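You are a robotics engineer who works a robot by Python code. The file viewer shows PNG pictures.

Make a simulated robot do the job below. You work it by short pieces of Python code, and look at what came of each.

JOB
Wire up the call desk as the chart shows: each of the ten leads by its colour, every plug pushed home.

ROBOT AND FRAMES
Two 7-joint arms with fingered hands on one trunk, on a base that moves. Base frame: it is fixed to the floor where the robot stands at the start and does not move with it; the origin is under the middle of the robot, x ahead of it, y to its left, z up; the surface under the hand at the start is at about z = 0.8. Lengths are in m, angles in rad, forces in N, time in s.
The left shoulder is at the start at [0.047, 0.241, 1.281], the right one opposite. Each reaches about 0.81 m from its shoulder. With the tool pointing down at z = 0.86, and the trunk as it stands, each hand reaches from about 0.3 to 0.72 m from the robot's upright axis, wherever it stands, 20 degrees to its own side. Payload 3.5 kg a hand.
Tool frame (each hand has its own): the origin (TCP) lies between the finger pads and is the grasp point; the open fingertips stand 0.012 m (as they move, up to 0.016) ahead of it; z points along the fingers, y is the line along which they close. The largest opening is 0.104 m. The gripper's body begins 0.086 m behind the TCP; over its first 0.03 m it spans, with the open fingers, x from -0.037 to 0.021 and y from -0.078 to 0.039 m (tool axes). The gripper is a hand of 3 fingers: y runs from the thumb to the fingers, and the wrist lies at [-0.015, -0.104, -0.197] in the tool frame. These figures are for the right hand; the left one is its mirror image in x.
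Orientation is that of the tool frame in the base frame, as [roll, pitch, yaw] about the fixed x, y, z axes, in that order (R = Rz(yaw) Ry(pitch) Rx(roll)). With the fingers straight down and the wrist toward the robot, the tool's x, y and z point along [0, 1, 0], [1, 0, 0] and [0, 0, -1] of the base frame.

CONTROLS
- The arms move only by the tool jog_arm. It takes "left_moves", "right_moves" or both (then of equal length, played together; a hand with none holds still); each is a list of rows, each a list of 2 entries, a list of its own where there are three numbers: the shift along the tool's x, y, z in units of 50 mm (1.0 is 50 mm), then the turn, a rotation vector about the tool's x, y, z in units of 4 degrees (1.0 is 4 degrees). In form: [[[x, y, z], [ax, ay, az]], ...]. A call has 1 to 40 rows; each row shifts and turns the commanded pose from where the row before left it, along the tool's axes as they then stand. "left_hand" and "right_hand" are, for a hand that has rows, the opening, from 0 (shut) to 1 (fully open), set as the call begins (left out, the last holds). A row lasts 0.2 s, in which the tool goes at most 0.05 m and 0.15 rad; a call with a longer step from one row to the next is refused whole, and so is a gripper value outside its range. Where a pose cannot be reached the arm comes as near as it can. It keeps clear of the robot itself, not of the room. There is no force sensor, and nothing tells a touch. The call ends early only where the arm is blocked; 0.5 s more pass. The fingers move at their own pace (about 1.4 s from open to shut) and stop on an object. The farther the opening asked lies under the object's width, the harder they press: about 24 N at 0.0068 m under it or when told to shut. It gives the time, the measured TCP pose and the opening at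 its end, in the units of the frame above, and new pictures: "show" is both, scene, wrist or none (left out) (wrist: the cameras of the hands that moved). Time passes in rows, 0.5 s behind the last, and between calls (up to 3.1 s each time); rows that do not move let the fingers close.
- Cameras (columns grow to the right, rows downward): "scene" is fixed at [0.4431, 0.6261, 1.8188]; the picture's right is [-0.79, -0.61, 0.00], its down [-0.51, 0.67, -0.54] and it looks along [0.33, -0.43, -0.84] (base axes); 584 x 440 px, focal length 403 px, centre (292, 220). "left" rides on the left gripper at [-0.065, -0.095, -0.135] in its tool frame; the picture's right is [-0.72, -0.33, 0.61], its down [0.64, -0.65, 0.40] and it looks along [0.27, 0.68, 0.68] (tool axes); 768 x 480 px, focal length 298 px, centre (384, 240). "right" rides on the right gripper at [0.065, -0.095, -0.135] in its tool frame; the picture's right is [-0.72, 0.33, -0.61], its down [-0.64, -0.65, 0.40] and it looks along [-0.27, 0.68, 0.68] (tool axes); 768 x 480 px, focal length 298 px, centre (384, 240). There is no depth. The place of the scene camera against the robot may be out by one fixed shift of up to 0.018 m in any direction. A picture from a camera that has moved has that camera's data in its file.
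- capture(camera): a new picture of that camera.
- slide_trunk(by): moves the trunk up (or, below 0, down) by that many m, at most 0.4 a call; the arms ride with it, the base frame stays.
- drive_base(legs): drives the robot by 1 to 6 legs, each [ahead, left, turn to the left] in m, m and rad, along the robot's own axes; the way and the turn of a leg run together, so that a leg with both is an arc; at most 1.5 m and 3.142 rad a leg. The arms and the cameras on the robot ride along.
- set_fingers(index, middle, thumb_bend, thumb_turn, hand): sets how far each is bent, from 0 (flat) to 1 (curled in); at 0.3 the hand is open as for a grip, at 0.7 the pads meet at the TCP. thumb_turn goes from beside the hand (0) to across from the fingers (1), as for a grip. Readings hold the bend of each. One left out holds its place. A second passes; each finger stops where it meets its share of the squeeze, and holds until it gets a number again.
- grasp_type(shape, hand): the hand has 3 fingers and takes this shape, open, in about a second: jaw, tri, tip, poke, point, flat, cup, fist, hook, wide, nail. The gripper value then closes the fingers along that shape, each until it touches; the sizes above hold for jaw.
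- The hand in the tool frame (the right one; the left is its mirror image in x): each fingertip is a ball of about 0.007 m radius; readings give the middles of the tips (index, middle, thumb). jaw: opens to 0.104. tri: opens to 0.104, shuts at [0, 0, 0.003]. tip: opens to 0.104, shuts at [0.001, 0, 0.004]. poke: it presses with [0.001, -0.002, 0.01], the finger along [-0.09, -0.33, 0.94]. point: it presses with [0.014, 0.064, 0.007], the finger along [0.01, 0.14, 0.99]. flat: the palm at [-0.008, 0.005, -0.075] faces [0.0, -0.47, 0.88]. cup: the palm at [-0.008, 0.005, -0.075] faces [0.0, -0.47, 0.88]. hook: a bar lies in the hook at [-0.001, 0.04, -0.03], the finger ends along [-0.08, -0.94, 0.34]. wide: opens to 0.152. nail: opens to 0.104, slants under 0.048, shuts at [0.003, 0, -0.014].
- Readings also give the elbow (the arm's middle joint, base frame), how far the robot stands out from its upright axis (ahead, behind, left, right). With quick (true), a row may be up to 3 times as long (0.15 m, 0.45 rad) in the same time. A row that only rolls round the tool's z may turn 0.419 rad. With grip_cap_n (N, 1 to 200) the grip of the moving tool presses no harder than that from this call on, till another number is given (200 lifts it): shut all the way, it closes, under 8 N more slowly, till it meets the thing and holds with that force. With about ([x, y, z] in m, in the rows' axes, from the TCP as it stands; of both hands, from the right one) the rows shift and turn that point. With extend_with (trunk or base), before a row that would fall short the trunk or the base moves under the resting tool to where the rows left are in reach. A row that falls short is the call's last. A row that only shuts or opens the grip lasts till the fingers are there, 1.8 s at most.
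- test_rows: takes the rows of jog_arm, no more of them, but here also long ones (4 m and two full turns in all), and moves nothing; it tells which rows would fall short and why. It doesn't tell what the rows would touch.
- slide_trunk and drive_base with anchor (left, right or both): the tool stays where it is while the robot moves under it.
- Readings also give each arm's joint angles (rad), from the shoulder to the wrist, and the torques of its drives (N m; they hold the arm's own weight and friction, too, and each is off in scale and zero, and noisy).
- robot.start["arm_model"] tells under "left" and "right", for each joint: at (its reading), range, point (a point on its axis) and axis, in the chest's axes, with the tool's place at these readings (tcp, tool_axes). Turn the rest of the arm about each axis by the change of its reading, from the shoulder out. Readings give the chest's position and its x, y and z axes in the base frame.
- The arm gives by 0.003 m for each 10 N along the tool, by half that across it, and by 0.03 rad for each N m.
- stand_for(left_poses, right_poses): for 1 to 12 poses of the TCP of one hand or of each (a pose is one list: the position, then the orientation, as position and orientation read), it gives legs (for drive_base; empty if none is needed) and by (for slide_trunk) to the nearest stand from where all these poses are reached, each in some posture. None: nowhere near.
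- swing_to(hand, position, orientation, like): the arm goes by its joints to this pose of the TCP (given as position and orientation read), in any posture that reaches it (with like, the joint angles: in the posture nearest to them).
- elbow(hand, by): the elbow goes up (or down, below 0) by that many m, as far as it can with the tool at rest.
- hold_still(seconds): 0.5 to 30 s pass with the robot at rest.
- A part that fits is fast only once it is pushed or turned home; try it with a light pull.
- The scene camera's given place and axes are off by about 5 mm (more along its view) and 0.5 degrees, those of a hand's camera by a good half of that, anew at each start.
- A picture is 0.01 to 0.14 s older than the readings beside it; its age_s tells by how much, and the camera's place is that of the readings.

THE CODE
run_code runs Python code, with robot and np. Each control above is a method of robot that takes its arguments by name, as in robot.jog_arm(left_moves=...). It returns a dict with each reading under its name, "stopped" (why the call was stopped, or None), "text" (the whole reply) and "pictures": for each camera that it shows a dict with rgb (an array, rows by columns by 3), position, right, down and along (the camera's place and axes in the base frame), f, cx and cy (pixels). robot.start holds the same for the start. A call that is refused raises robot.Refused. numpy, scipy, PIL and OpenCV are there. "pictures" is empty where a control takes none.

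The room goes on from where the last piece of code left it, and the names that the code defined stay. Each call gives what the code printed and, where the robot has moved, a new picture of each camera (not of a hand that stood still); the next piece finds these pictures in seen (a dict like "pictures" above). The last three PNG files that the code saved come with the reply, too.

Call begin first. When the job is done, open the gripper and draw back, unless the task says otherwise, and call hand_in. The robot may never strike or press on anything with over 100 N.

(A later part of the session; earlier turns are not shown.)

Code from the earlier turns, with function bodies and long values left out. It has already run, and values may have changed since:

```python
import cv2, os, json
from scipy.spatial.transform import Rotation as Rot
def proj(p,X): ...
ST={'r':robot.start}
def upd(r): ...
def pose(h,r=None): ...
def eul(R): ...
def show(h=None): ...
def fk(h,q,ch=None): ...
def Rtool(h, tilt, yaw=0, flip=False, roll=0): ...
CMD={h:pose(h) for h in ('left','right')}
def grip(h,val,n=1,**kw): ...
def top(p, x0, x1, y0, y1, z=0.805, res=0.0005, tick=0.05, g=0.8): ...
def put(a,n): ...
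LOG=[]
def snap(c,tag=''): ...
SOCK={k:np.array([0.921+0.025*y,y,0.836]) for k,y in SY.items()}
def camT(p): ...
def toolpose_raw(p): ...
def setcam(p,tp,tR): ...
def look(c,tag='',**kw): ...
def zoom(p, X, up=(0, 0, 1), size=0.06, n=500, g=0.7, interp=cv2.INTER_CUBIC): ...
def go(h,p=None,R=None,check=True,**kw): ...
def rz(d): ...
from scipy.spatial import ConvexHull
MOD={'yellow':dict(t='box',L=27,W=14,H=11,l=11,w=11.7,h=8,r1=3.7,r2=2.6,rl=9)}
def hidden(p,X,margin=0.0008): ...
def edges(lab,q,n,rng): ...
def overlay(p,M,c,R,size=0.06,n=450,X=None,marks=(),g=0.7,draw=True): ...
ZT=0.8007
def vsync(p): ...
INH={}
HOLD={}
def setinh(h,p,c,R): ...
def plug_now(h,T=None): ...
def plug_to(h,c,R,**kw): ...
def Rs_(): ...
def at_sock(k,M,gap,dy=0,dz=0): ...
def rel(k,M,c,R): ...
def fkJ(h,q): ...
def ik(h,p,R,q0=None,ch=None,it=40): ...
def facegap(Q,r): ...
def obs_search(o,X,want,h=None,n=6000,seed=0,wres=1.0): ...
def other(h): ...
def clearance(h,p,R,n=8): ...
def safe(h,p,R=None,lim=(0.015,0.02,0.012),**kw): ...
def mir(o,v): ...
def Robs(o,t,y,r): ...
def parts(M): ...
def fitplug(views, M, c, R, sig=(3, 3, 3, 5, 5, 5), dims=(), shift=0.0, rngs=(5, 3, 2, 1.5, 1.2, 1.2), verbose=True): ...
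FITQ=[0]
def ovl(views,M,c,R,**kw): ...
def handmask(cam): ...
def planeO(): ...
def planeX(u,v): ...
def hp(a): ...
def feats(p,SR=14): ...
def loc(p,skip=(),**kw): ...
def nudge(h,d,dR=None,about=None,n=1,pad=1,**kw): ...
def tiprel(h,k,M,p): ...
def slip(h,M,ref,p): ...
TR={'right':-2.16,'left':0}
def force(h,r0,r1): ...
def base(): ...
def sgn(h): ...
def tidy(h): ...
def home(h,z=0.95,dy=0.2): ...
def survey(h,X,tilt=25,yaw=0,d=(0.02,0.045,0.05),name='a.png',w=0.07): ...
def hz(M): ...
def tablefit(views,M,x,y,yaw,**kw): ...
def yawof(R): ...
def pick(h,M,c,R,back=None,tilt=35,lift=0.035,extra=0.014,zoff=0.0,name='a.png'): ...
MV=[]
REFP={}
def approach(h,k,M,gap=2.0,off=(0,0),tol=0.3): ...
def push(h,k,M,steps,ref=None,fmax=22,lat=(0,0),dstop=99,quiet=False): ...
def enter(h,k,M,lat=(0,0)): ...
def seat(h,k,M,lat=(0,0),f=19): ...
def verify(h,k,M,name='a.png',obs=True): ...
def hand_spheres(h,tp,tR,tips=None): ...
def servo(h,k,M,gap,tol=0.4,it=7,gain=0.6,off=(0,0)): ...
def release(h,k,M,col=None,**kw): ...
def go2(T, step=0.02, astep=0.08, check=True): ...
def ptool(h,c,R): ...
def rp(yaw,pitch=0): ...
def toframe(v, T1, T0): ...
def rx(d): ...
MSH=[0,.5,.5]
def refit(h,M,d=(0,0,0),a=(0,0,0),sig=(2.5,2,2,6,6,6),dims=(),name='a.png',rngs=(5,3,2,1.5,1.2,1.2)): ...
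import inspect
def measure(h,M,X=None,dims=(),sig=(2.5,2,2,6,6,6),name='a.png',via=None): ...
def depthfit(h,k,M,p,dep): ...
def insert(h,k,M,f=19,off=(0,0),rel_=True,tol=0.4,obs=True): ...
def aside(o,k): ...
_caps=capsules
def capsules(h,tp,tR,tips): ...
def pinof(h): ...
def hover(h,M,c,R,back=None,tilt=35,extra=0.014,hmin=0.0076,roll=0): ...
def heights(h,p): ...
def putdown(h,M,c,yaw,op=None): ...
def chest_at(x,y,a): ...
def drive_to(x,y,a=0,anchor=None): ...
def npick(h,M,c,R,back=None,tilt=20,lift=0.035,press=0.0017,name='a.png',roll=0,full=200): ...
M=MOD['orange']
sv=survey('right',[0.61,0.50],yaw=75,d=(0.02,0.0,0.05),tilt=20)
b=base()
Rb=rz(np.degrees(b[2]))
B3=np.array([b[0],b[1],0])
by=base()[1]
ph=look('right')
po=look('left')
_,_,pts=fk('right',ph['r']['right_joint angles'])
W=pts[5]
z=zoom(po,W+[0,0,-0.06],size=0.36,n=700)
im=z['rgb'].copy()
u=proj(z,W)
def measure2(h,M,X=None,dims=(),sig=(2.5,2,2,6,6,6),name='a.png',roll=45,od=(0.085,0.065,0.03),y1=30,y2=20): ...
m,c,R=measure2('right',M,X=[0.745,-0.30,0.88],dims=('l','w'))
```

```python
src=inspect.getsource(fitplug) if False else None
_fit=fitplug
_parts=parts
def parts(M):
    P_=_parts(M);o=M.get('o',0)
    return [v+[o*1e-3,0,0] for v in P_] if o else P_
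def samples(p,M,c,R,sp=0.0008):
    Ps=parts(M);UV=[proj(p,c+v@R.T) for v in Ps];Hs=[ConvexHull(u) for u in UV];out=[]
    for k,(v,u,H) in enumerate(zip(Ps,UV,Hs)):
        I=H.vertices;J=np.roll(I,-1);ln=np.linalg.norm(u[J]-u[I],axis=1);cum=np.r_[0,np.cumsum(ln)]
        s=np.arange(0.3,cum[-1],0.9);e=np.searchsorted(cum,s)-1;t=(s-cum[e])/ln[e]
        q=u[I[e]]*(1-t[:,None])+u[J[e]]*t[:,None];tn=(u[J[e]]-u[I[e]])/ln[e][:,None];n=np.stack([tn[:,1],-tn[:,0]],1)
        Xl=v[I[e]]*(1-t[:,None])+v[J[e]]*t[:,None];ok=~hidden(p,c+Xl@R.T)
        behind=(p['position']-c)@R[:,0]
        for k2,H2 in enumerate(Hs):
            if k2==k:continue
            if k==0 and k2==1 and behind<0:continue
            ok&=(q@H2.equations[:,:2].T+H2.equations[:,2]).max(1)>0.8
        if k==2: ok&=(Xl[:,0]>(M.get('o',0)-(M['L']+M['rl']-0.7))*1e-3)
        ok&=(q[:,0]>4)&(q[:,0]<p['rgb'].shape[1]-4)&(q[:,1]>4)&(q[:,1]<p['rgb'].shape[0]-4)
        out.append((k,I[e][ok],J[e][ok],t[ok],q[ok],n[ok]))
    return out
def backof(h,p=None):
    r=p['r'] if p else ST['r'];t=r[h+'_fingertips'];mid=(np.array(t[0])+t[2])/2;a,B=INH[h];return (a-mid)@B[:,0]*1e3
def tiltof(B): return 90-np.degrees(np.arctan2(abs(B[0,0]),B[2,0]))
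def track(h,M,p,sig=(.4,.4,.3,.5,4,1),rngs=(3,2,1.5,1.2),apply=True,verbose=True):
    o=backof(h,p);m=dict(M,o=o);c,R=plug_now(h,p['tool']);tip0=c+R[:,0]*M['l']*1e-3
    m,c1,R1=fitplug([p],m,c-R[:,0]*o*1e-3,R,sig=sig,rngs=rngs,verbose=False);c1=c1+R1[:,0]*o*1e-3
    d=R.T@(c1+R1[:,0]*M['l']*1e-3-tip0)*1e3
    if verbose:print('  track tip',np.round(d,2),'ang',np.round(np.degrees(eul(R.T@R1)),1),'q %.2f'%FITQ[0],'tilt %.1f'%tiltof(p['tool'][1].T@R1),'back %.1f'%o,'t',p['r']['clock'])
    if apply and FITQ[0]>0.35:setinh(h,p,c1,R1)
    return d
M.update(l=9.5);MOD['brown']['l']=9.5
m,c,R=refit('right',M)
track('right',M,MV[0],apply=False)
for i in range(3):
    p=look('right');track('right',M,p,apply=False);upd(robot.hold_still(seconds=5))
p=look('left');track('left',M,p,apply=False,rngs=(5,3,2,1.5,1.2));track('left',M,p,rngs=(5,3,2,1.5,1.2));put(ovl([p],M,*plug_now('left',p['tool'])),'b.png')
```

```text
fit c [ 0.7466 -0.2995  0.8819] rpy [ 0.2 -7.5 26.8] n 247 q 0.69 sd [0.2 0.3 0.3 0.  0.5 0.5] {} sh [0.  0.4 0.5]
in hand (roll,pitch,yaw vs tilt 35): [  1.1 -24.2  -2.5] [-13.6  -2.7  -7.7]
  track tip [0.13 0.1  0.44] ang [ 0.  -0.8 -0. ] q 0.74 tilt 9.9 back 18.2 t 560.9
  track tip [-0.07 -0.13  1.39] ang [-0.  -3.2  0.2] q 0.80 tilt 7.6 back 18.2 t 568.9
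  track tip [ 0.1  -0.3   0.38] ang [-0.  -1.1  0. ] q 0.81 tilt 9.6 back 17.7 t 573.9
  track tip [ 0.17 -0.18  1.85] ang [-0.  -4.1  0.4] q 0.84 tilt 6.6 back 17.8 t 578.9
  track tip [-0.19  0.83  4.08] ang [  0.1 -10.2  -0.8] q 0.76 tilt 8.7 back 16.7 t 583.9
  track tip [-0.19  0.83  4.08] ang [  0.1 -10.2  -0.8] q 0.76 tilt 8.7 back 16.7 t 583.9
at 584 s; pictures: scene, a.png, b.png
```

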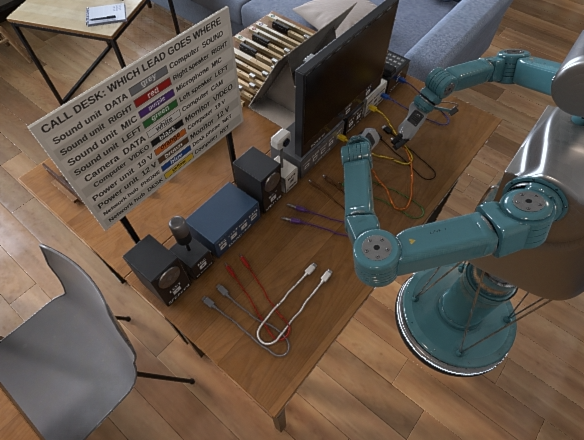

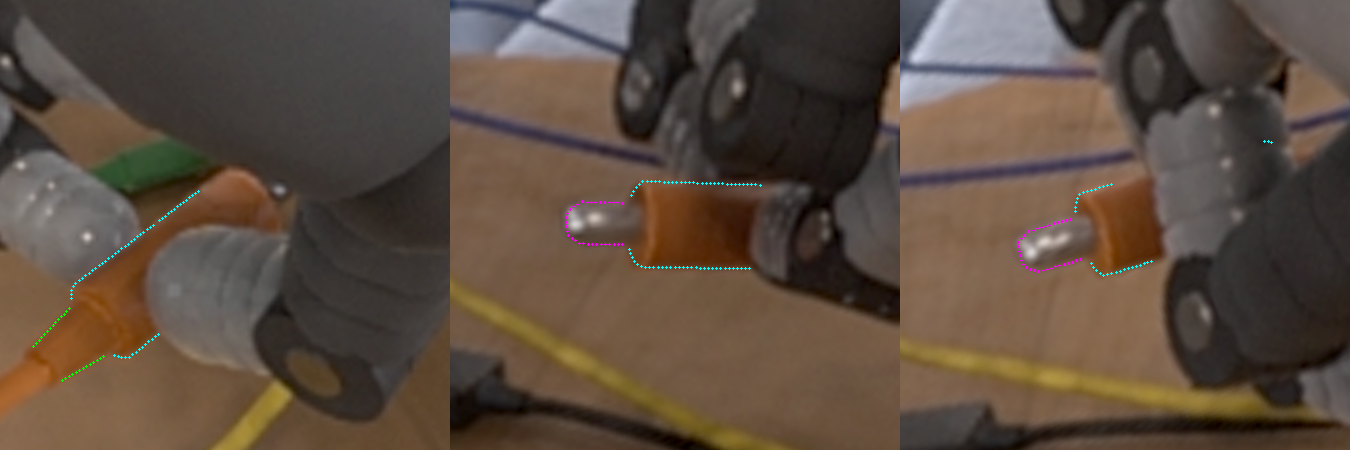

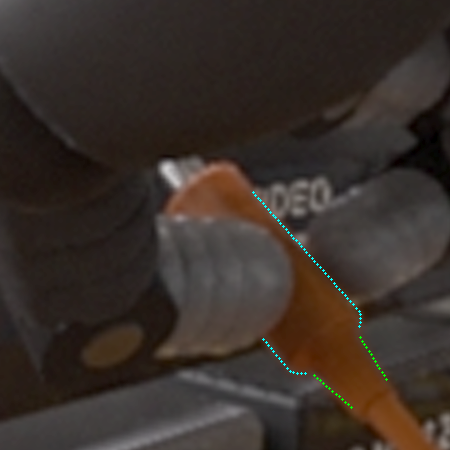

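```python
def drawcaps(p,X,size=0.1,n=600):
    z=zoom(p,X,size=size,n=n);im=z['rgb'].copy()
    for a,b,r in capsules(p['cam'],*p['tool'],p['r'][p['cam']+'_fingertips'])[:6]:
        pts=[]
        for q in(a,b):
            u=proj(z,q);rr=r*z['f']/((q-z['position'])@z['along']);pts+=[u+rr*np.array([np.cos(t),np.sin(t)]) for t in np.linspace(0,6.28,30)]
        cv2.polylines(im,[cv2.convexHull(np.array(pts,np.int32))],True,(255,255,0),1)
    return im
ps=[q for q in LOG if q['cam']=='right'][-3:]
X=plug_now('right',ps[0]['tool'])[0]
put(np.hstack([drawcaps(ps[0],X+[-0.012,0,0.005])]+[np.vstack([zoom(q,plug_now('right',q['tool'])[0]+[-0.015,0,0],size=0.05,n=300)['rgb'] for q in pp]) for pp in(ps[:2],ps[1:])]),'a.png')
for q in ps:print(q['r']['right_fingertips'],q['r']['right_gripper_width'])
print([np.abs(ps[0]['rgb'][260:320,350:400].astype(float)-q['rgb'][260:320,350:400]).mean() for q in ps])
```

```text
[[0.0041, 0.0075, -0.013], [-0.0085, -0.0025, -0.059], [0.0033, -0.0127, -0.015]] 0.0047
[[0.004, 0.0072, -0.0141], [-0.0085, -0.0025, -0.059], [0.0026, -0.0116, -0.0135]] 0.0047
[[0.0041, 0.0083, -0.0127], [-0.0085, -0.0025, -0.059], [0.0026, -0.0129, -0.0147]] 0.0047
[np.float64(0.0), np.float64(6.471444444444445), np.float64(7.2348888888888885)]
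at 584 s; pictures: a.png
```

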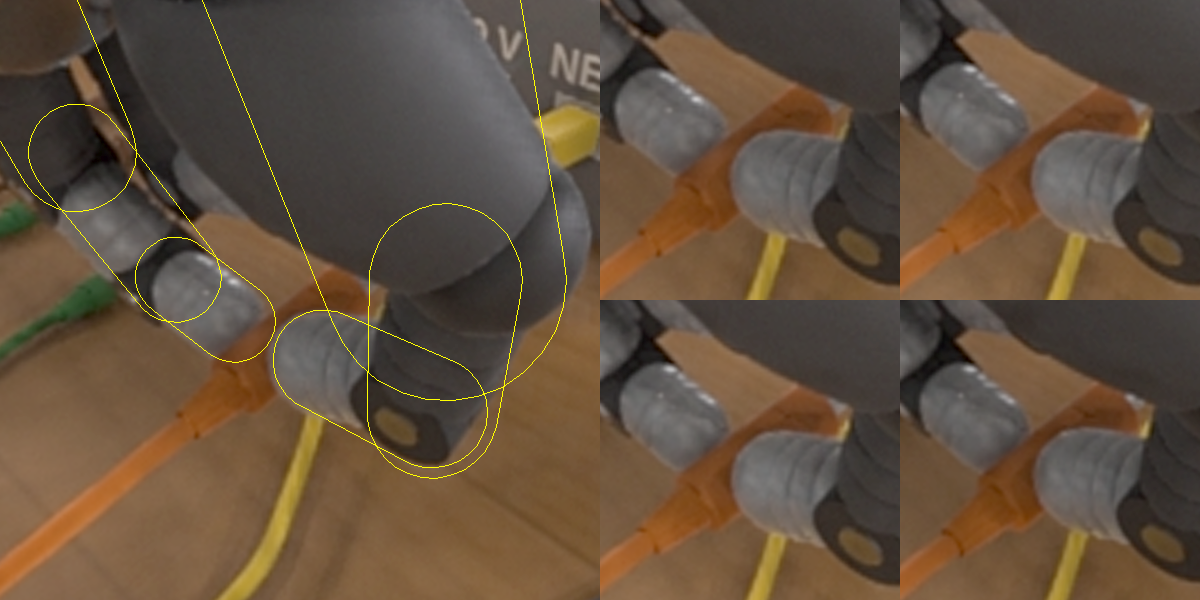

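```python
def capsules(h,tp,tR,tips):
    i,m,t=[np.array(x) for x in tips]
    if i[2]>-0.007:return _caps(h,tp,tR,tips)
    s=1 if h=='right' else -1;di=i[1]-0.0142;dt=t[1]+0.0142
    I=[i,np.array([i[0],0.0275+di,-0.017]),np.array([0.004*s,0.040+di*.7,-0.038]),np.array([0.008*s,0.027,-0.083])]
    T=[t,np.array([t[0],-0.035+dt,-0.0175]),np.array([0,-0.042+dt*.6,-0.046]),np.array([0,-0.040+dt*.5,-0.054]),np.array([0,-0.022,-0.075])]
    Mi=[m,np.array([-0.01*s,0.003,-0.031]),np.array([-0.011*s,0.027,-0.034]),np.array([-0.012*s,0.028,-0.083])]
    C=[(I[0],I[1],.007),(I[1],I[2],.008),(I[2],I[3],.010),(T[0],T[1],.0075),(T[1],T[2],.0085),(T[3],T[4],.012),(Mi[0],Mi[1],.007),(Mi[1],Mi[2],.008),(Mi[2],Mi[3],.010)]
    return [(tp+tR@a,tp+tR@b,r) for a,b,r in C]
for cp in(200,15,9):
    grip('right',0,n=2,grip_cap_n=cp);prev=None;out=[]
    for i in range(5):
        upd(robot.hold_still(seconds=0.7));p=look('right');d=track('right',M,p,apply=False,verbose=False)
        a=p['rgb'][270:325,345:405].astype(float);out.append((np.round(d[1:],1).tolist(),None if prev is None else round(float(np.abs(a-prev).mean()),1)));prev=a
    print(cp,ST['r']['right_gripper_width'],out)
put(np.hstack([drawcaps(p,X+[-0.012,0,0.005],n=450),ovl([p],M,*plug_now('right',p['tool']))]),'a.png')
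```

```text
200 0.0047 [([-0.2, 1.8], None), ([-0.2, 1.8], 8.3), ([-0.2, 1.8], 4.6), ([-0.2, 1.8], 1.6), ([-0.2, 1.8], 5.9)]
15 0.0051 [([0.0, 4.0], None), ([0.0, 4.0], 1.1), ([-0.3, 3.1], 6.4), ([-0.3, 3.0], 2.0), ([-0.3, 3.0], 1.2)]
9 0.005 [([-0.4, 1.4], None), ([-0.4, 1.5], 1.8), ([-0.4, 1.5], 4.5), ([-0.4, 1.4], 3.5), ([-0.4, 1.5], 2.2)]
at 597 s; pictures: scene, a.png
```

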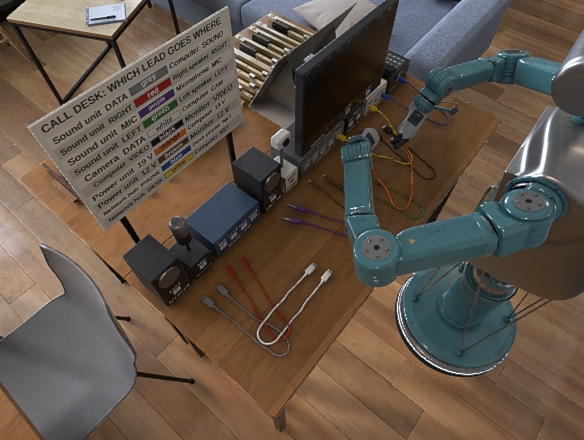

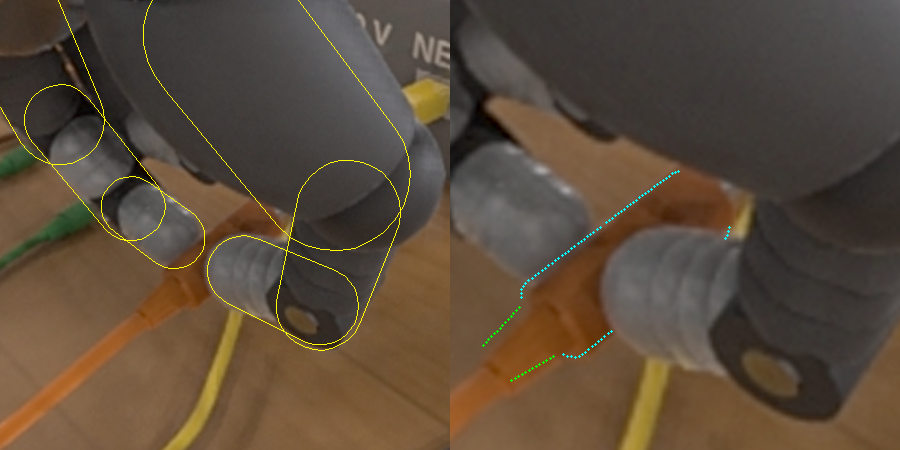

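```python
def pinch_mid(h): 
    t=ST['r'][h+'_fingertips'];return (np.array(t[0])+t[2])/2
def repitch(h,M,xy,tilt=34,yaw=0,slide=0.0,name='a.png'):
    p=look(h);track(h,M,p)
    if p['nk']>=8:vsync(p)
    t0=tiltof(INH[h][1]);mid=pinch_mid(h);P0=np.array([xy[0],xy[1],ZT+0.0076])
    R0=Rtool(h,t0,yaw=yaw);safe(h,P0+[0,0,0.03]-R0@mid,R0,step=0.02,lim=(0.005,0.01,0.01),pad=1)
    p=look(h)
    if p['nk']>=8:vsync(p)
    go(h,P0+[0,0,0.0005]-R0@mid,R0,step=0.006,pad=1);p1=look(h);print('h',heights(h,p1),np.round(force(h,p['r'],p1['r'])[0],1))
    grip(h,0,n=2,grip_cap_n=3)
    for t in np.linspace(t0,tilt,4)[1:]:
        R1=Rtool(h,t,yaw=yaw);go(h,P0-[0,0,0.0003]-R1@mid,R1,astep=0.05,check=False)
    p2=look(h);print('h',heights(h,p2),np.round(force(h,p['r'],p2['r'])[0],1),ST['r'][h+'_gripper_width'])
    o=backof(h);Rp=R1.T@rz(yaw);INH[h]=(mid+Rp[:,0]*o*1e-3+(INH[h][0]-mid-INH[h][1][:,0]*o*1e-3),Rp)
    grip(h,0,n=2,grip_cap_n=6)
    go(h,CMD[h][0]+[0,0,0.012],step=0.004,check=False);grip(h,0,n=3,grip_cap_n=200)
    go(h,CMD[h][0]+[0,0,0.03],step=0.01,check=False)
    p=look(h);track(h,M,p,sig=(1.5,1,1,.5,5,2),rngs=(5,3,2,1.5,1.2));print(ST['r'][h+'_gripper_width'])
    put(ovl([p],M,*plug_now(h,p['tool'])),name)
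grip('right',0,n=2,grip_cap_n=200)
safe('left',*ptool('left',[0.80,0.0,0.93],rp(-10,-25)))
repitch('right',M,(0.845,-0.18));show('right')
```

```text
track tip [-0.05  0.09  4.4 ] ang [-0.1 -9.1  0.8] q 0.80 tilt 1.6 back 18.8 t 598.8
Traceback (most recent call last):
  File "code78", line 24, in <module>
    repitch('right',M,(0.845,-0.18));show('right')
    ~~~~~~~^^^^^^^^^^^^^^^^^^^^^^^^^
  File "code78", line 8, in repitch
    R0=Rtool(h,t0,yaw=yaw);safe(h,P0+[0,0,0.03]-R0@mid,R0,step=0.02,lim=(0.005,0.01,0.01),pad=1)
                           ~~~~^^^^^^^^^^^^^^^^^^^^^^^^^^^^^^^^^^^^^^^^^^^^^^^^^^^^^^^^^^^^^^^^^
  File "code30", line 11, in safe
    if (m<lim).any():raise RuntimeError('clearance %s'%m)
                     ^^^^^^^^^^^^^^^^^^^^^^^^^^^^^^^^^^^^
RuntimeError: clearance [0.0014 0.0276 0.1191]
at 599 s; pictures: scene, left
```

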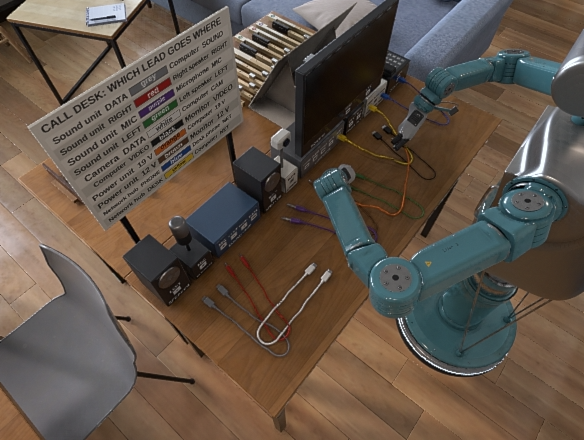

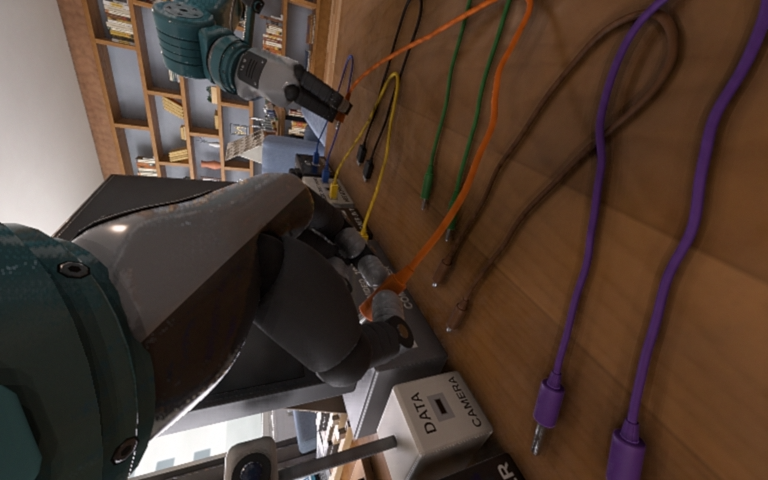

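```python
def repitch(h,M,xy,tilt=34,yaw=0,name='a.png'):
    mid=pinch_mid(h);P0=np.array([xy[0],xy[1],ZT+0.0076]);R1=Rtool(h,tilt,yaw=yaw)
    safe(h,P0+[0,0,0.05]-R1@mid,R1,step=0.02,lim=(0.005,0.01,0.01))
    go(h,P0+[0,0,0.018]-R1@mid,R1,step=0.01,pad=1);p=look(h)
    if p['nk']>=8:vsync(p)
    go(h,P0+[0,0,0.005]-R1@mid,R1,step=0.004,pad=1,grip=0,grip_cap_n=5)
    go(h,P0-[0,0,0.001]-R1@mid,R1,step=0.0015,pad=2)
    p2=look(h);print('h',heights(h,p2),np.round(force(h,p['r'],p2['r'])[0],1),ST['r'][h+'_gripper_width'])
    o=backof(h);Rp=R1.T@rz(yaw);INH[h]=(mid+Rp[:,0]*o*1e-3+(INH[h][0]-mid-INH[h][1][:,0]*o*1e-3),Rp)
    track(h,M,p2,sig=(1.5,1,1,.5,5,2),rngs=(5,3,2,1.5,1.2))
    grip(h,0,n=3,grip_cap_n=200);p3=look(h);track(h,M,p3,sig=(1,1,1,.5,5,2),rngs=(5,3,2,1.5,1.2))
    go(h,CMD[h][0]+[0,0,0.012],step=0.004,check=False)
    go(h,CMD[h][0]+[0,0,0.025],step=0.01,check=False)
    p=look(h);track(h,M,p,sig=(1,1,1,.5,5,2),rngs=(5,3,2,1.5,1.2));print(ST['r'][h+'_gripper_width'])
    put(ovl([p],M,*plug_now(h,p['tool'])),name)
repitch('right',M,(0.85,-0.18),tilt=36);show('right')
```

```text
h [6.8 8.9] [-0.9 -0.1 -2.4] 0.0052
  track tip [-0.56 -1.07 -1.57] ang [-0.   2.3 -1.5] q 0.63 tilt 38.3 back 19.1 t 605.6
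  track tip [0.15 0.13 0.13] ang [-0.  -0.5  0.7] q 0.58 tilt 37.8 back 17.9 t 606.3
  track tip [-0.15  0.72  2.56] ang [-0.1 -6.4  1.2] q 0.76 tilt 31.4 back 19.2 t 608.5
0.0045
right p [0.8609, -0.1773, 0.8357] o [3.141, 0.623, 3.14] w 0.0045 q [1.241, 0.168, -1.312, 1.349, 0.84, -0.763, -0.595] elb [0.6109, -0.5192, 1.0083]
base [0.2602, -0.2577, 0.001] chest [0.3242, -0.2558, 1.1518] t 608.5
at 609 s; pictures: scene, right, a.png
```

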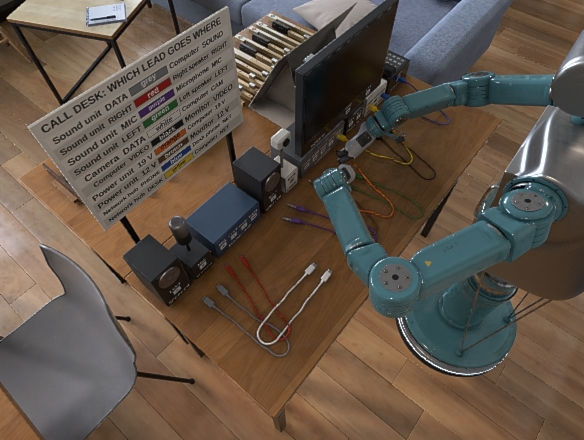

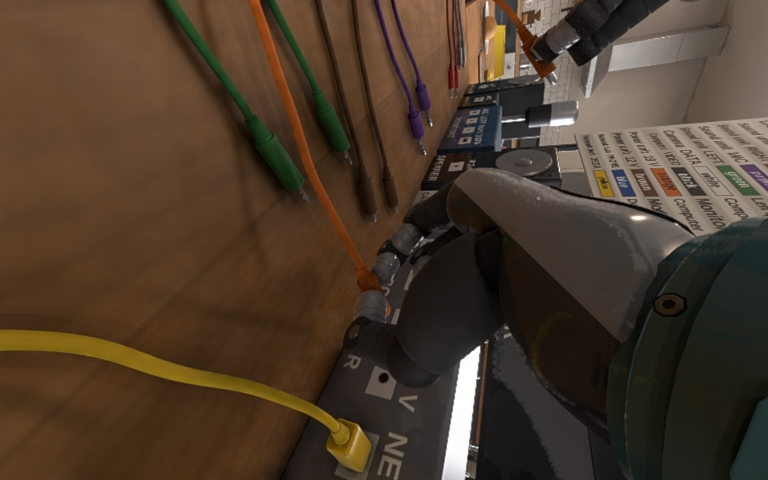

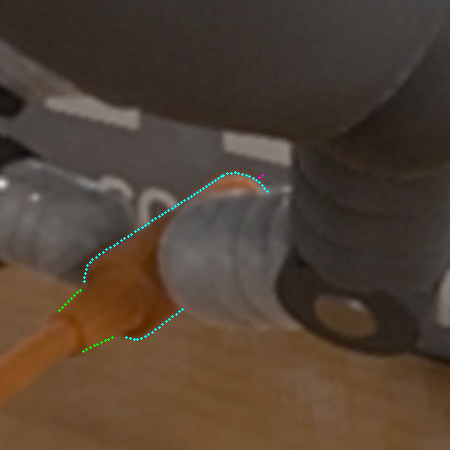

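```python
BIAS={}
def trackb(h,M,p,verbose=True):
    # own-view update of the in-hand pose, less the bias that the same fit has on the measuring view
    base_=INH0[h];INH[h]=base_
    if BIAS.get(h) is None:
        track(h,M,MV[0],verbose=False);BIAS[h]=(base_[0]-INH[h][0],base_[1]@INH[h][1].T);INH[h]=base_
    if LAST.get(h) is not None:
        # start from the last pitch, about the pinch
        o=backof(h,MV[0])*1e-3;piv=base_[0]-base_[1][:,0]*o;B=base_[1]@Rot.from_euler('y',LAST[h]).as_matrix();INH[h]=(piv+B[:,0]*o,B)
    track(h,M,p,verbose=False);q=FITQ[0]
    INH[h]=(INH[h][0]+BIAS[h][0],BIAS[h][1]@INH[h][1]);e=eul(base_[1].T@INH[h][1]);LAST[h]=e[1]
    d=base_[1].T@(INH[h][0]+INH[h][1][:,0]*M['l']*1e-3-base_[0]-base_[1][:,0]*M['l']*1e-3)*1e3
    return d,np.degrees(e),q
INH0={};LAST={}
def mark(h): INH0[h]=INH[h];BIAS[h]=None;LAST[h]=None
def servo(h,k,M,gap,tol=0.4,it=8,gain=0.6,off=(0,0),trk=False):
    for i in range(it+1):
        p=look(h);t=trackb(h,M,p) if trk else None
        d,e=tiprel(h,k,M,p);print('  servo',np.round(d,2),np.round(e[1:],1),p['nk'],'sd %.2f'%p['sd'].max(),'' if t is None else 'in hand %s q %.2f'%(np.round(t[0],1),t[2]))
        er=np.array([-gap,off[0],off[1]])-d
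        if (abs(er[1:]).max()<tol and abs(er[0])<1.3 and abs(e[1:]).max()<2.5) or i==it:return p,d
        er[0]=0.3 if 0<er[0]<1.3 else (0 if abs(er[0])<1.3 else er[0])
        if abs(e[1:]).max()>2.0:
            c,R=plug_now(h);dR=Rs_()@Rot.from_euler('xyz',[0,-e[1],-e[2]],degrees=True).as_matrix()@Rs_().T
            nudge(h,Rs_()@er*1e-3,dR=dR,about=c+R[:,0]*M['l']*1e-3,n=2)
        else:nudge(h,Rs_()@er*(gain if abs(er).max()<2 else 0.85)*1e-3)
def approach(h,k,M,gap=2.0,off=(0,0),tol=0.4,roll=0):
    trk=ST['r'][h+'_shape']=='nail';mark(h);Rt=Rs_()@rx(roll)
    if M['t']!='box':
        # a round plug has no roll of its own: take it from the hand
        a,B=INH[h];x=B[:,0];y=np.array([0,-sgn(h),0.]);y=y-x*(y@x);y/=np.linalg.norm(y);INH[h]=(a,np.stack([x,y,np.cross(x,y)],1));mark(h)
    plug_to(h,at_sock(k,M,35,dz=6),Rt,step=0.02,astep=0.08);tidy(h)
    p=look(h)
    if p['nk']>=8:vsync(p)
    if trk:print('track',[np.round(v,1) for v in trackb(h,M,p)])
    Q,r=hand_spheres(h,*ptool(h,at_sock(k,M,-M['l']),Rt),tips=ST['r'][h+'_fingertips']);print('hand gap at home %.1f'%(facegap(Q[:36],r[:36])*1e3),'%.1f'%(facegap(Q[36:-2],r[36:-2])*1e3),'tilt %.1f'%tiltof(INH[h][1]))
    plug_to(h,at_sock(k,M,7),Rt,step=0.01,pad=1)
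    p=look(h);sl=np.zeros(2)
    if trk:trackb(h,M,p)
    else:sl,q=slip(h,M,MV[0],p);print('slip since measuring',np.round(sl,2),'%.2f'%q)
    print('q',ST['r'][h+'_joint angles'])
    if p['nk']>=8:vsync(p)
    plug_to(h,at_sock(k,M,gap+0.5,*off),Rt,step=0.004,pad=1)
    p,d=servo(h,k,M,gap,off=off,tol=tol,trk=trk);REFP[h]=p;TR[h]=d[0];return p,sl
m,c,R=measure2('right',M,X=[0.75,-0.29,0.872])
```

```text
Traceback (most recent call last):
  File "code80", line 46, in <module>
    m,c,R=measure2('right',M,X=[0.75,-0.29,0.872])
          ~~~~~~~~^^^^^^^^^^^^^^^^^^^^^^^^^^^^^^^^
  File "code74", line 6, in measure2
    safe(o,oT[0]+mir(o,[-0.02,0.09,0.04]),oT[1])
    ~~~~^^^^^^^^^^^^^^^^^^^^^^^^^^^^^^^^^^^^^^^^
  File "code30", line 11, in safe
    if (m<lim).any():raise RuntimeError('clearance %s'%m)
                     ^^^^^^^^^^^^^^^^^^^^^^^^^^^^^^^^^^^^
RuntimeError: clearance [0.0865 0.1195 0.0033]
at 609 s; pictures: none, as the robot has not moved
```

```python
plug_to('right',[0.84,-0.19,0.88],rz(0));plug_to('right',[0.76,-0.29,0.875],rz(20),step=0.02)
m,c,R=measure2('right',M,X=[0.75,-0.29,0.872])
```

```text
slip (array([0.9544, 0.6447]), np.float32(0.7395507))
nk [21, 29, 29, 33]
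fit c [ 0.7514 -0.2892  0.8727] rpy [ 1.  -4.8 23.8] n 304 q 0.65 sd [0.2 0.3 0.2 0.  0.3 0.5] {} sh [0.  0.2 0.3]
in hand (roll,pitch,yaw vs tilt 35): [ 0.6 -8.5 -5.6] [-11.5  -3.3  -0.9]
at 624 s; pictures: scene, right, left, a.png
```

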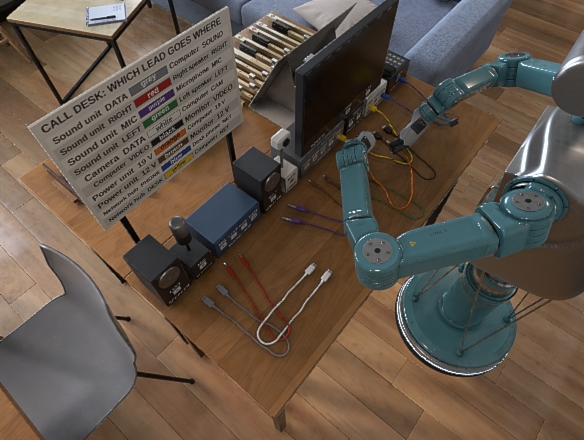

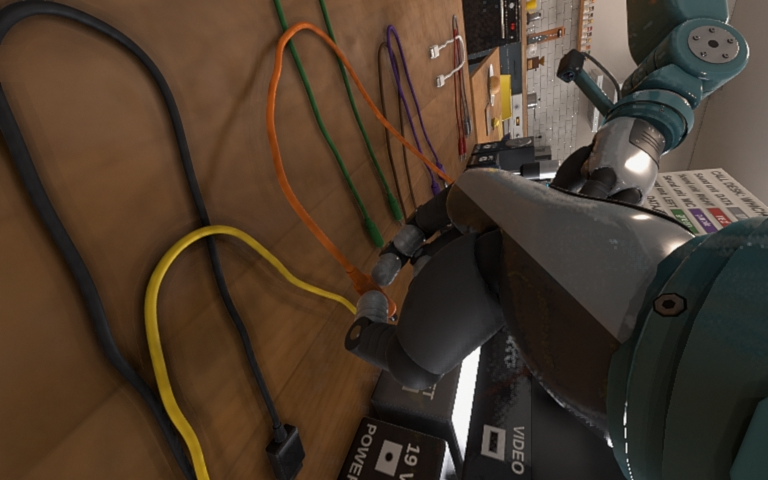

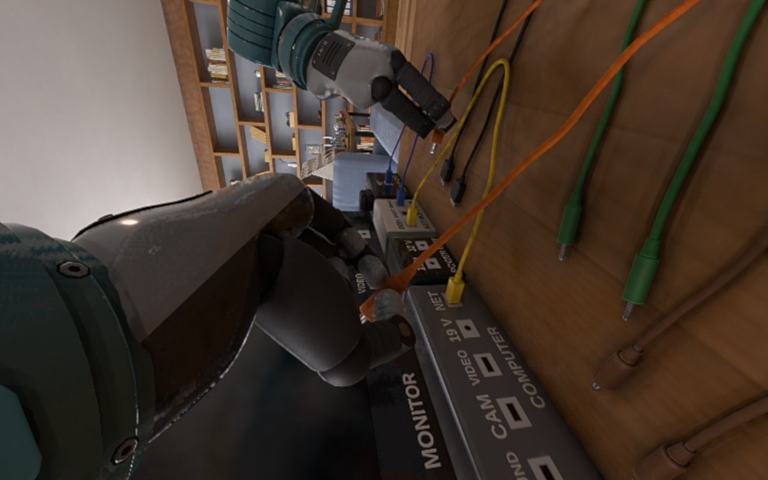

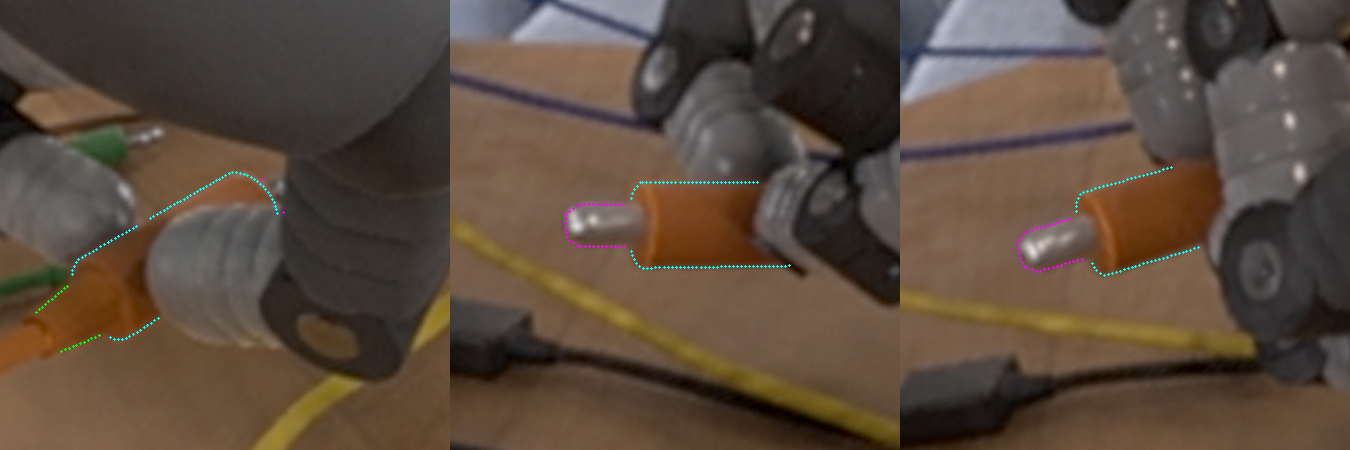

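```python
p,sl=approach('right','p19',M,off=(0,0.1))
ok,dep=enter('right','p19',M,lat=(0,0.1));print(ok,dep)
p=LOG[-1];print(trackb('right',M,p))
put(np.hstack([ovl([REFP['right']],M,*plug_now('right',REFP['right']['tool']),marks=[SOCK['p19']]),ovl([p],M,*plug_now('right',p['tool']),marks=[SOCK['p19']])]),'a.png')
```

```text
track [array([-0.2,  0.6, -0.3]), array([0. , 0.5, 0.8]), np.float64(0.1)]
hand gap at home 7.1 5.5 tilt 26.9
q [1.306, 0.436, -1.271, 1.288, 1.45, -0.831, -1.119]
  servo [-2.01  0.13 -0.12] [0.3 0.1] 17 sd 0.18 in hand [-0.2  0.6 -0.9] q 0.13
cmd -0.5 tool [-0.8  0.8  0.3] slip [0. 0.] 1.00 depth -0.8 F [-1.1 -0.3  1.2] nk 18 rms 0.11
cmd 1.0 tool [ 0.1 -0.6 -0.6] slip [0. 0.] 1.00 depth 0.1 F [ 0.1  0.6 -0.2] nk 17 rms 0.14
cmd 2.5 tool [ 0.5  1.4 -0. ] slip [-0.5 -0.8] 0.98 depth 0.1 F [ 2.6 -0.2  0.7] nk 18 rms 0.12
cmd 4.0 tool [ 3.7 -0.6  0.5] slip [-2.3  5.1] 0.48 depth 1.3 F [-0.8 -0.2  0.5] nk 18 rms 0.10
cmd 5.5 tool [ 4.9 -0.4  0.1] slip [-2.   5.2] 0.42 depth 2.9 F [-0.2  0.4  0. ] nk 18 rms 0.12
cmd 7.0 tool [ 6.5 -0.6 -0.2] slip [-2.5  5. ] 0.42 depth 4.0 F [-1.  -0.2  0.6] nk 19 rms 0.12
False 4.010661330627787
(array([-0.1757,  0.5594, -1.1424]), array([0.0036, 2.0213, 0.8054]), np.float64(0.12555728825117066))
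at 634 s; pictures: scene, right, a.png
```

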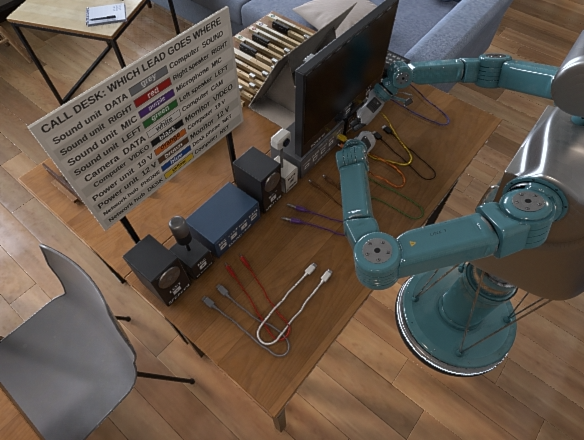

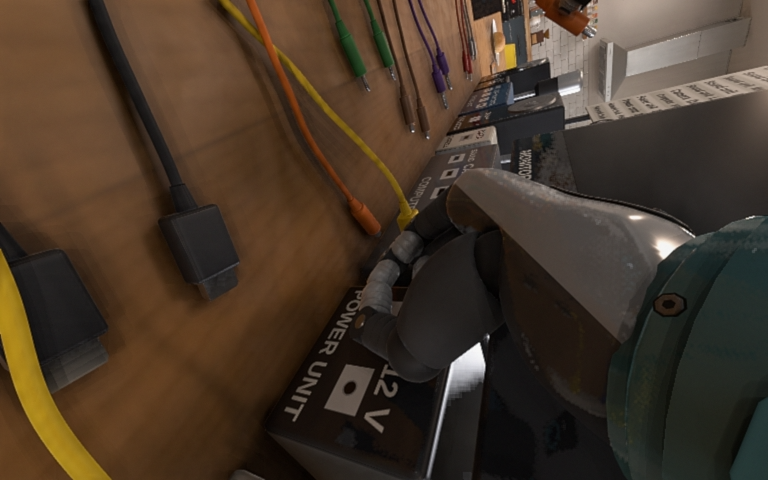

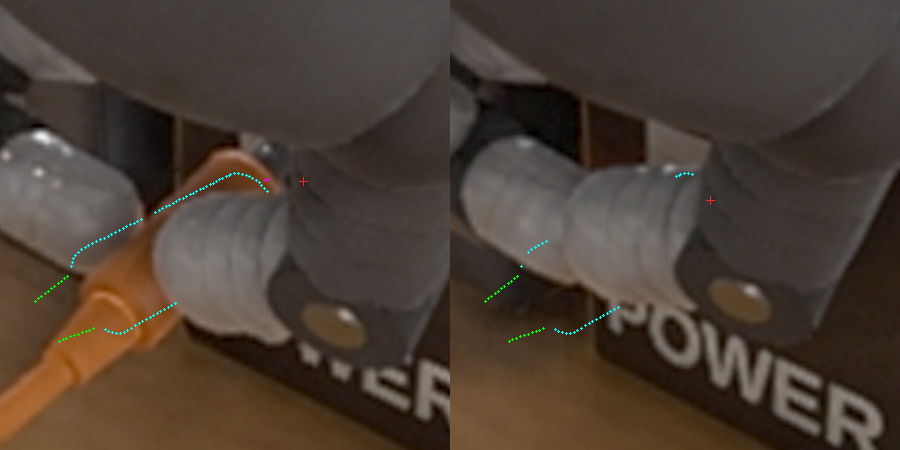

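```python
HOLD.pop('right',None)
go('right',CMD['right'][0]+[-0.04,0,0.03],step=0.01,check=False)
grip('right',0.21,n=5,grip_cap_n=200)
safe('right',[0.84,-0.27,0.90],Rtool('right',25,yaw=-5));q=look('right');vsync(q)
put(top(q,0.92,0.70,-0.10,-0.38,z=ZT+0.006,res=0.0004,tick=0.02),'a.png')
p=look('left');track('left',M,p,sig=(1,1,1,.5,5,2),rngs=(5,3,2,1.5,1.2));print(np.round(INH['left'][0]*1e3,1),ST['r']['left_fingertips']);put(ovl([p],M,*plug_now('left',p['tool']),n=350),'b.png')
```

```text
track tip [-0.86  0.42  3.44] ang [ 0.1 -9.  -1.2] q 0.68 tilt -0.4 back 17.6 t 637.8
[ 12.5  -3.9 -11.5] [[-0.005, 0.0076, -0.0145], [0.0073, -0.0016, -0.0575], [-0.0033, -0.012, -0.0148]]
at 638 s; pictures: scene, right, a.png, b.png
```

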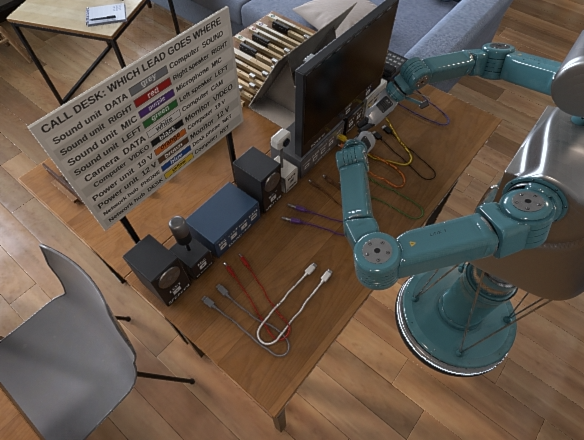

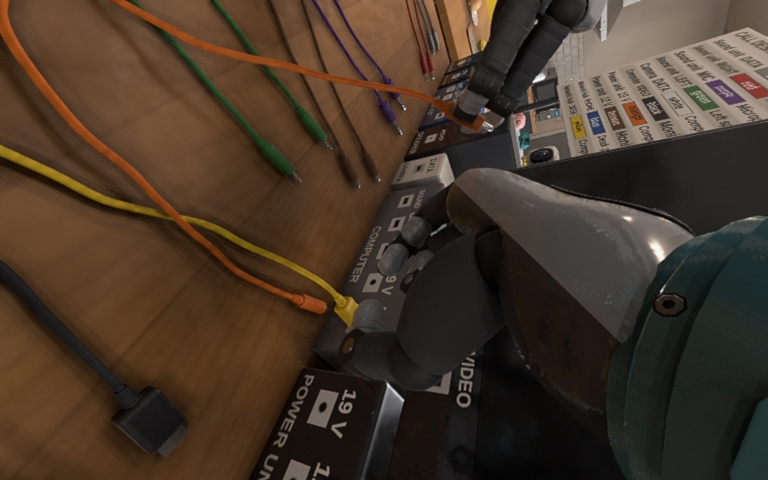

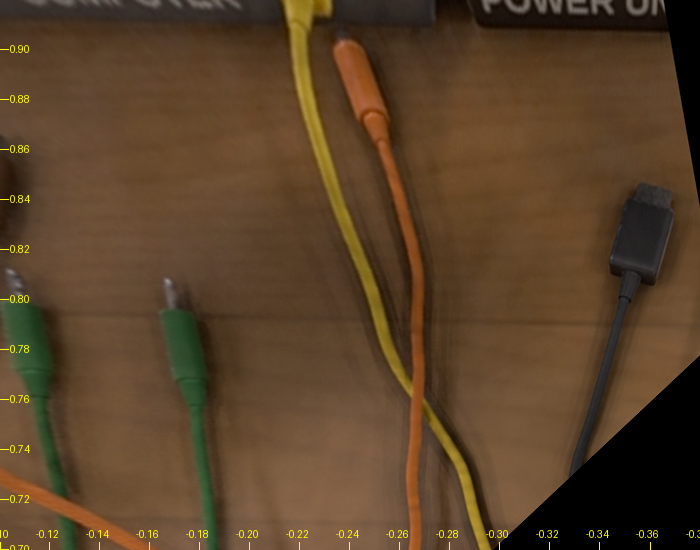

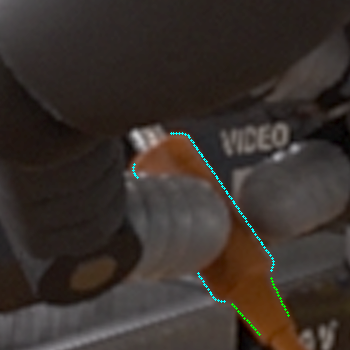

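```python
home('right')
safe('left',*ptool('left',[0.80,-0.10,0.85],rz(0)),step=0.02)
for i in range(5):
    p=look('left');track('left',M,p,sig=(1,1,1,.5,5,2),rngs=(4,3,2,1.5,1.2));upd(robot.hold_still(seconds=4))
print(np.round(INH['left'][0]*1e3,1),ST['r']['left_gripper_width']);put(ovl([p],M,*plug_now('left',p['tool']),n=350),'b.png')
```

```text
track tip [-0.91  1.6  -0.94] ang [0.  0.7 1.4] q 0.70 tilt 0.4 back 16.7 t 642.7
  track tip [ 0.21 -0.08  0.1 ] ang [-0.   0.  -0.2] q 0.63 tilt 0.4 back 16.0 t 646.7
  track tip [0.53 0.34 0.6 ] ang [-0.  -0.5  0.2] q 0.65 tilt -0.1 back 15.7 t 650.7
  track tip [ 0.05 -0.81  2.51] ang [ 0.1 -4.6 -1.4] q 0.70 tilt -4.7 back 15.2 t 654.7
  track tip [ 0.4  -0.53  2.08] ang [ 0.1 -4.9 -1.7] q 0.57 tilt -9.6 back 14.5 t 658.7
[ 12.8  -4.8 -14.3] 0.0054
at 663 s; pictures: scene, right, left, b.png
```

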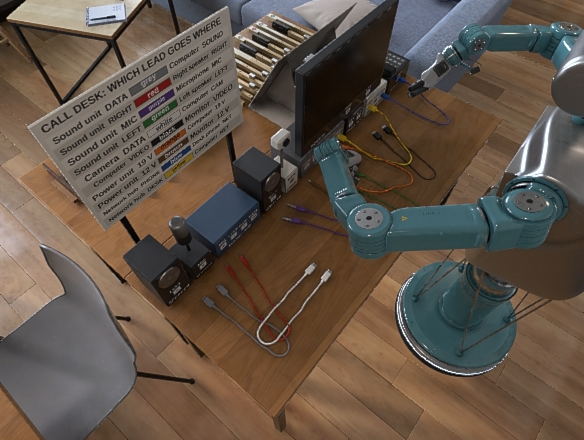

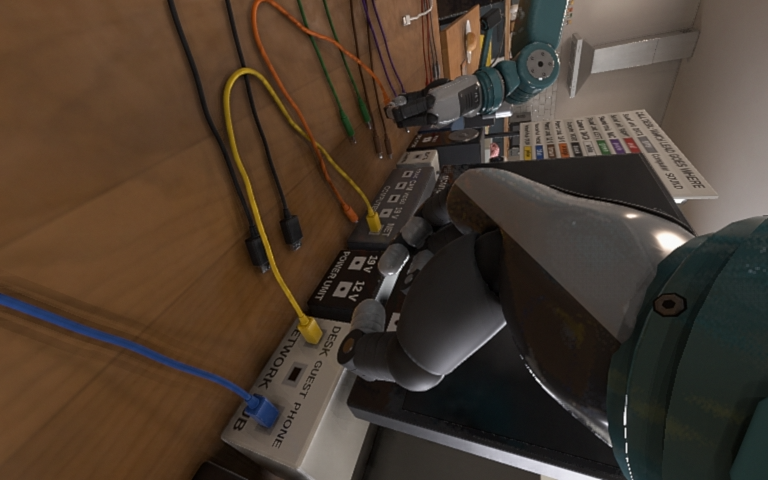

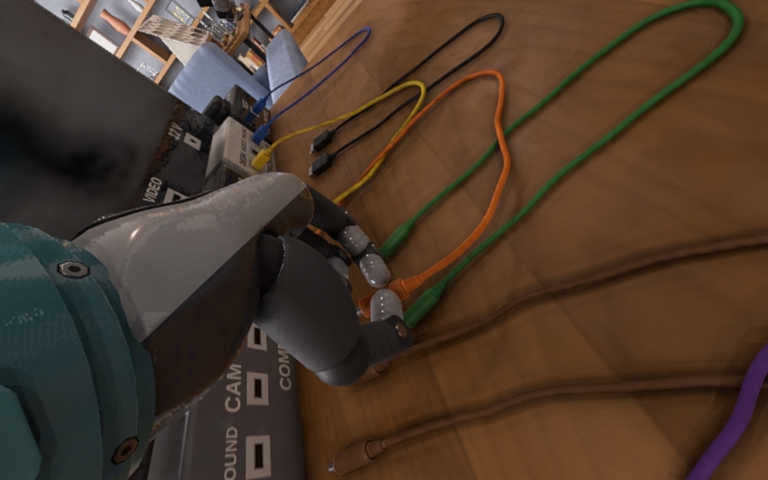

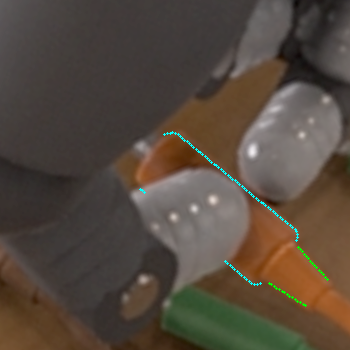

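```python
mid=pinch_mid('left');R1=Rtool('left',12);P0=np.array([0.845,-0.175,ZT+0.0085])
safe('left',P0+[0,0,0.04]-R1@mid,R1,step=0.02,lim=(0.005,0.01,0.01));p=look('left');vsync(p)
go('left',P0-R1@mid,R1,step=0.005,pad=1);HOLD.clear();grip('left',0.21,n=4,grip_cap_n=200)
go('left',CMD['left'][0]+[-0.01,0,0.04],step=0.01,check=False)
sv=survey('left',[0.845,-0.175],yaw=0,d=(0.015,0.02,0.035),tilt=20)
```

```text
survey nk 16 sd 0.1
at 670 s; pictures: scene, left, a.png
```

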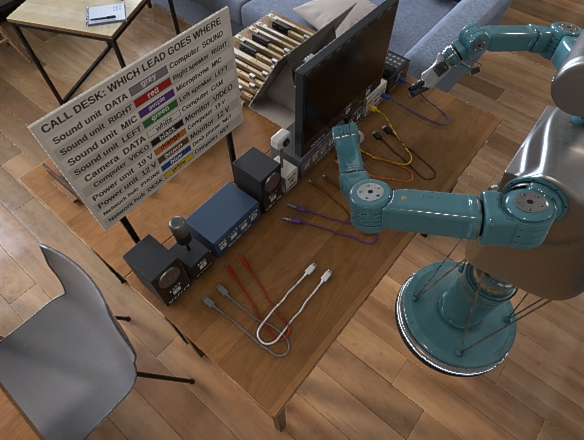

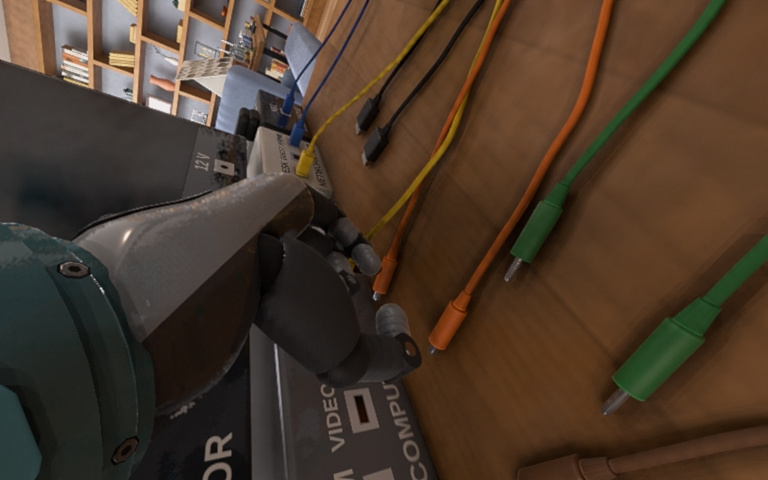

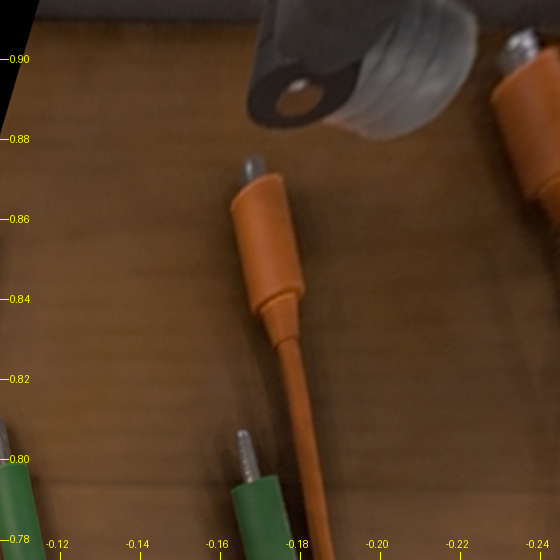

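```python
m,c,R=tablefit([sv],M,0.867,-0.169,10)
def npick(h,M,c,R,back=None,tilt=20,lift=0.035,press=0.0017,name='a.png',roll=0,cap_=5,full=None):
    c,tg,p,p2=hover(h,M,c,R,tilt=tilt,extra=0.010,back=back or M.get('nback',20),roll=roll)
    go(h,tg(c,-press),step=0.002,pad=1);p3=look(h);print('h',heights(h,p3),'F',np.round(force(h,p2['r'],p3['r'])[0],1))
    r=grip(h,0,n=6,grip_cap_n=cap_);w0=r[h+'_gripper_width']
    T=CMD[h];Rg=T[1];cc=c+Rg[:,1]*-0.0022;INH[h]=(Rg.T@(cc-T[0]-[0,0,press]),Rg.T@R);HOLD[h]=M
    if full:grip(h,0,n=2,grip_cap_n=full)
    go(h,CMD[h][0]+[0,0,0.012],step=0.004,check=False)
    go(h,CMD[h][0]+[0,0,lift-0.012],step=0.008,check=False);r=ST['r'];print('w',w0,r[h+'_gripper_width'],r[h+'_fingertips'][0],r[h+'_fingertips'][2])
    p4=look(h);track(h,M,p4,sig=(1.5,1.5,1.5,2,4,3),rngs=(4,3,2,1.5,1.2))
    if name:put(np.hstack([overlay(p,M,c,R,n=400),overlay(p4,M,*plug_now(h,p4['tool']),n=400)]),name)
    return p4
def logpitch(h,M,n,dt=1.5):
    out=[]
    for i in range(n):
        upd(robot.hold_still(seconds=dt));p=snap(h);p['raw']=camT(p);setcam(p,*toolpose_raw(p))
        track(h,M,p,sig=(.5,.3,.4,.5,4,1),verbose=False);a,B=INH[h];piv=a-B[:,0]*0.02
        out.append('%.1f(%.1f,%.1f|%.1f q%.1f)'%(tiltof(B),piv[0]*1e3,piv[2]*1e3,ST['r'][h+'_gripper_width']*1e3,FITQ[0]))
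    print(' '.join(out))
p4=npick('left',M,c,R,back=21)
logpitch('left',M,14)
```

```text
fit c [ 0.8676 -0.1695  0.8066] rpy [-0.  -0.  11.4] n 182 q 0.75 sd [0.3 0.2 0.3 0.  1.2 0.9] {} sh [0.]
fit c [ 0.8669 -0.1696  0.8067] rpy [-0.   0.  11.1] n 98 q 0.66 sd [0.4 0.3 0.2 0.  0.5 0.6] {} sh [0.]
h [7.8 8. ] F [-2.2  1.7 -0.9]
w 0.0082 0.0079 [-0.0031, 0.0094, -0.0149] [-0.0027, -0.0138, -0.0148]
  track tip [-0.64  0.96  1.26] ang [-0.  -2.   1.4] q 0.76 tilt 18.0 back 21.6 t 679.6
17.7(-2.6,-12.9|7.9 q0.8) 17.5(-2.7,-12.9|7.9 q0.7) 17.4(-2.7,-12.9|7.9 q0.8) 17.2(-2.7,-12.9|7.9 q0.7) 17.1(-2.7,-13.0|7.9 q0.8) 16.9(-2.8,-13.0|7.9 q0.7) 16.8(-2.8,-13.0|7.9 q0.8) 16.5(-2.8,-13.0|7.9 q0.8) 16.5(-2.8,-13.0|7.9 q0.8) 16.4(-2.8,-13.0|7.9 q0.7) 16.3(-2.8,-13.0|7.9 q0.8) 16.5(-2.7,-13.0|7.9 q0.8) 16.3(-2.7,-13.0|7.9 q0.8) 16.3(-2.7,-13.0|7.9 q0.8)
at 701 s; pictures: scene, left, a.png
```

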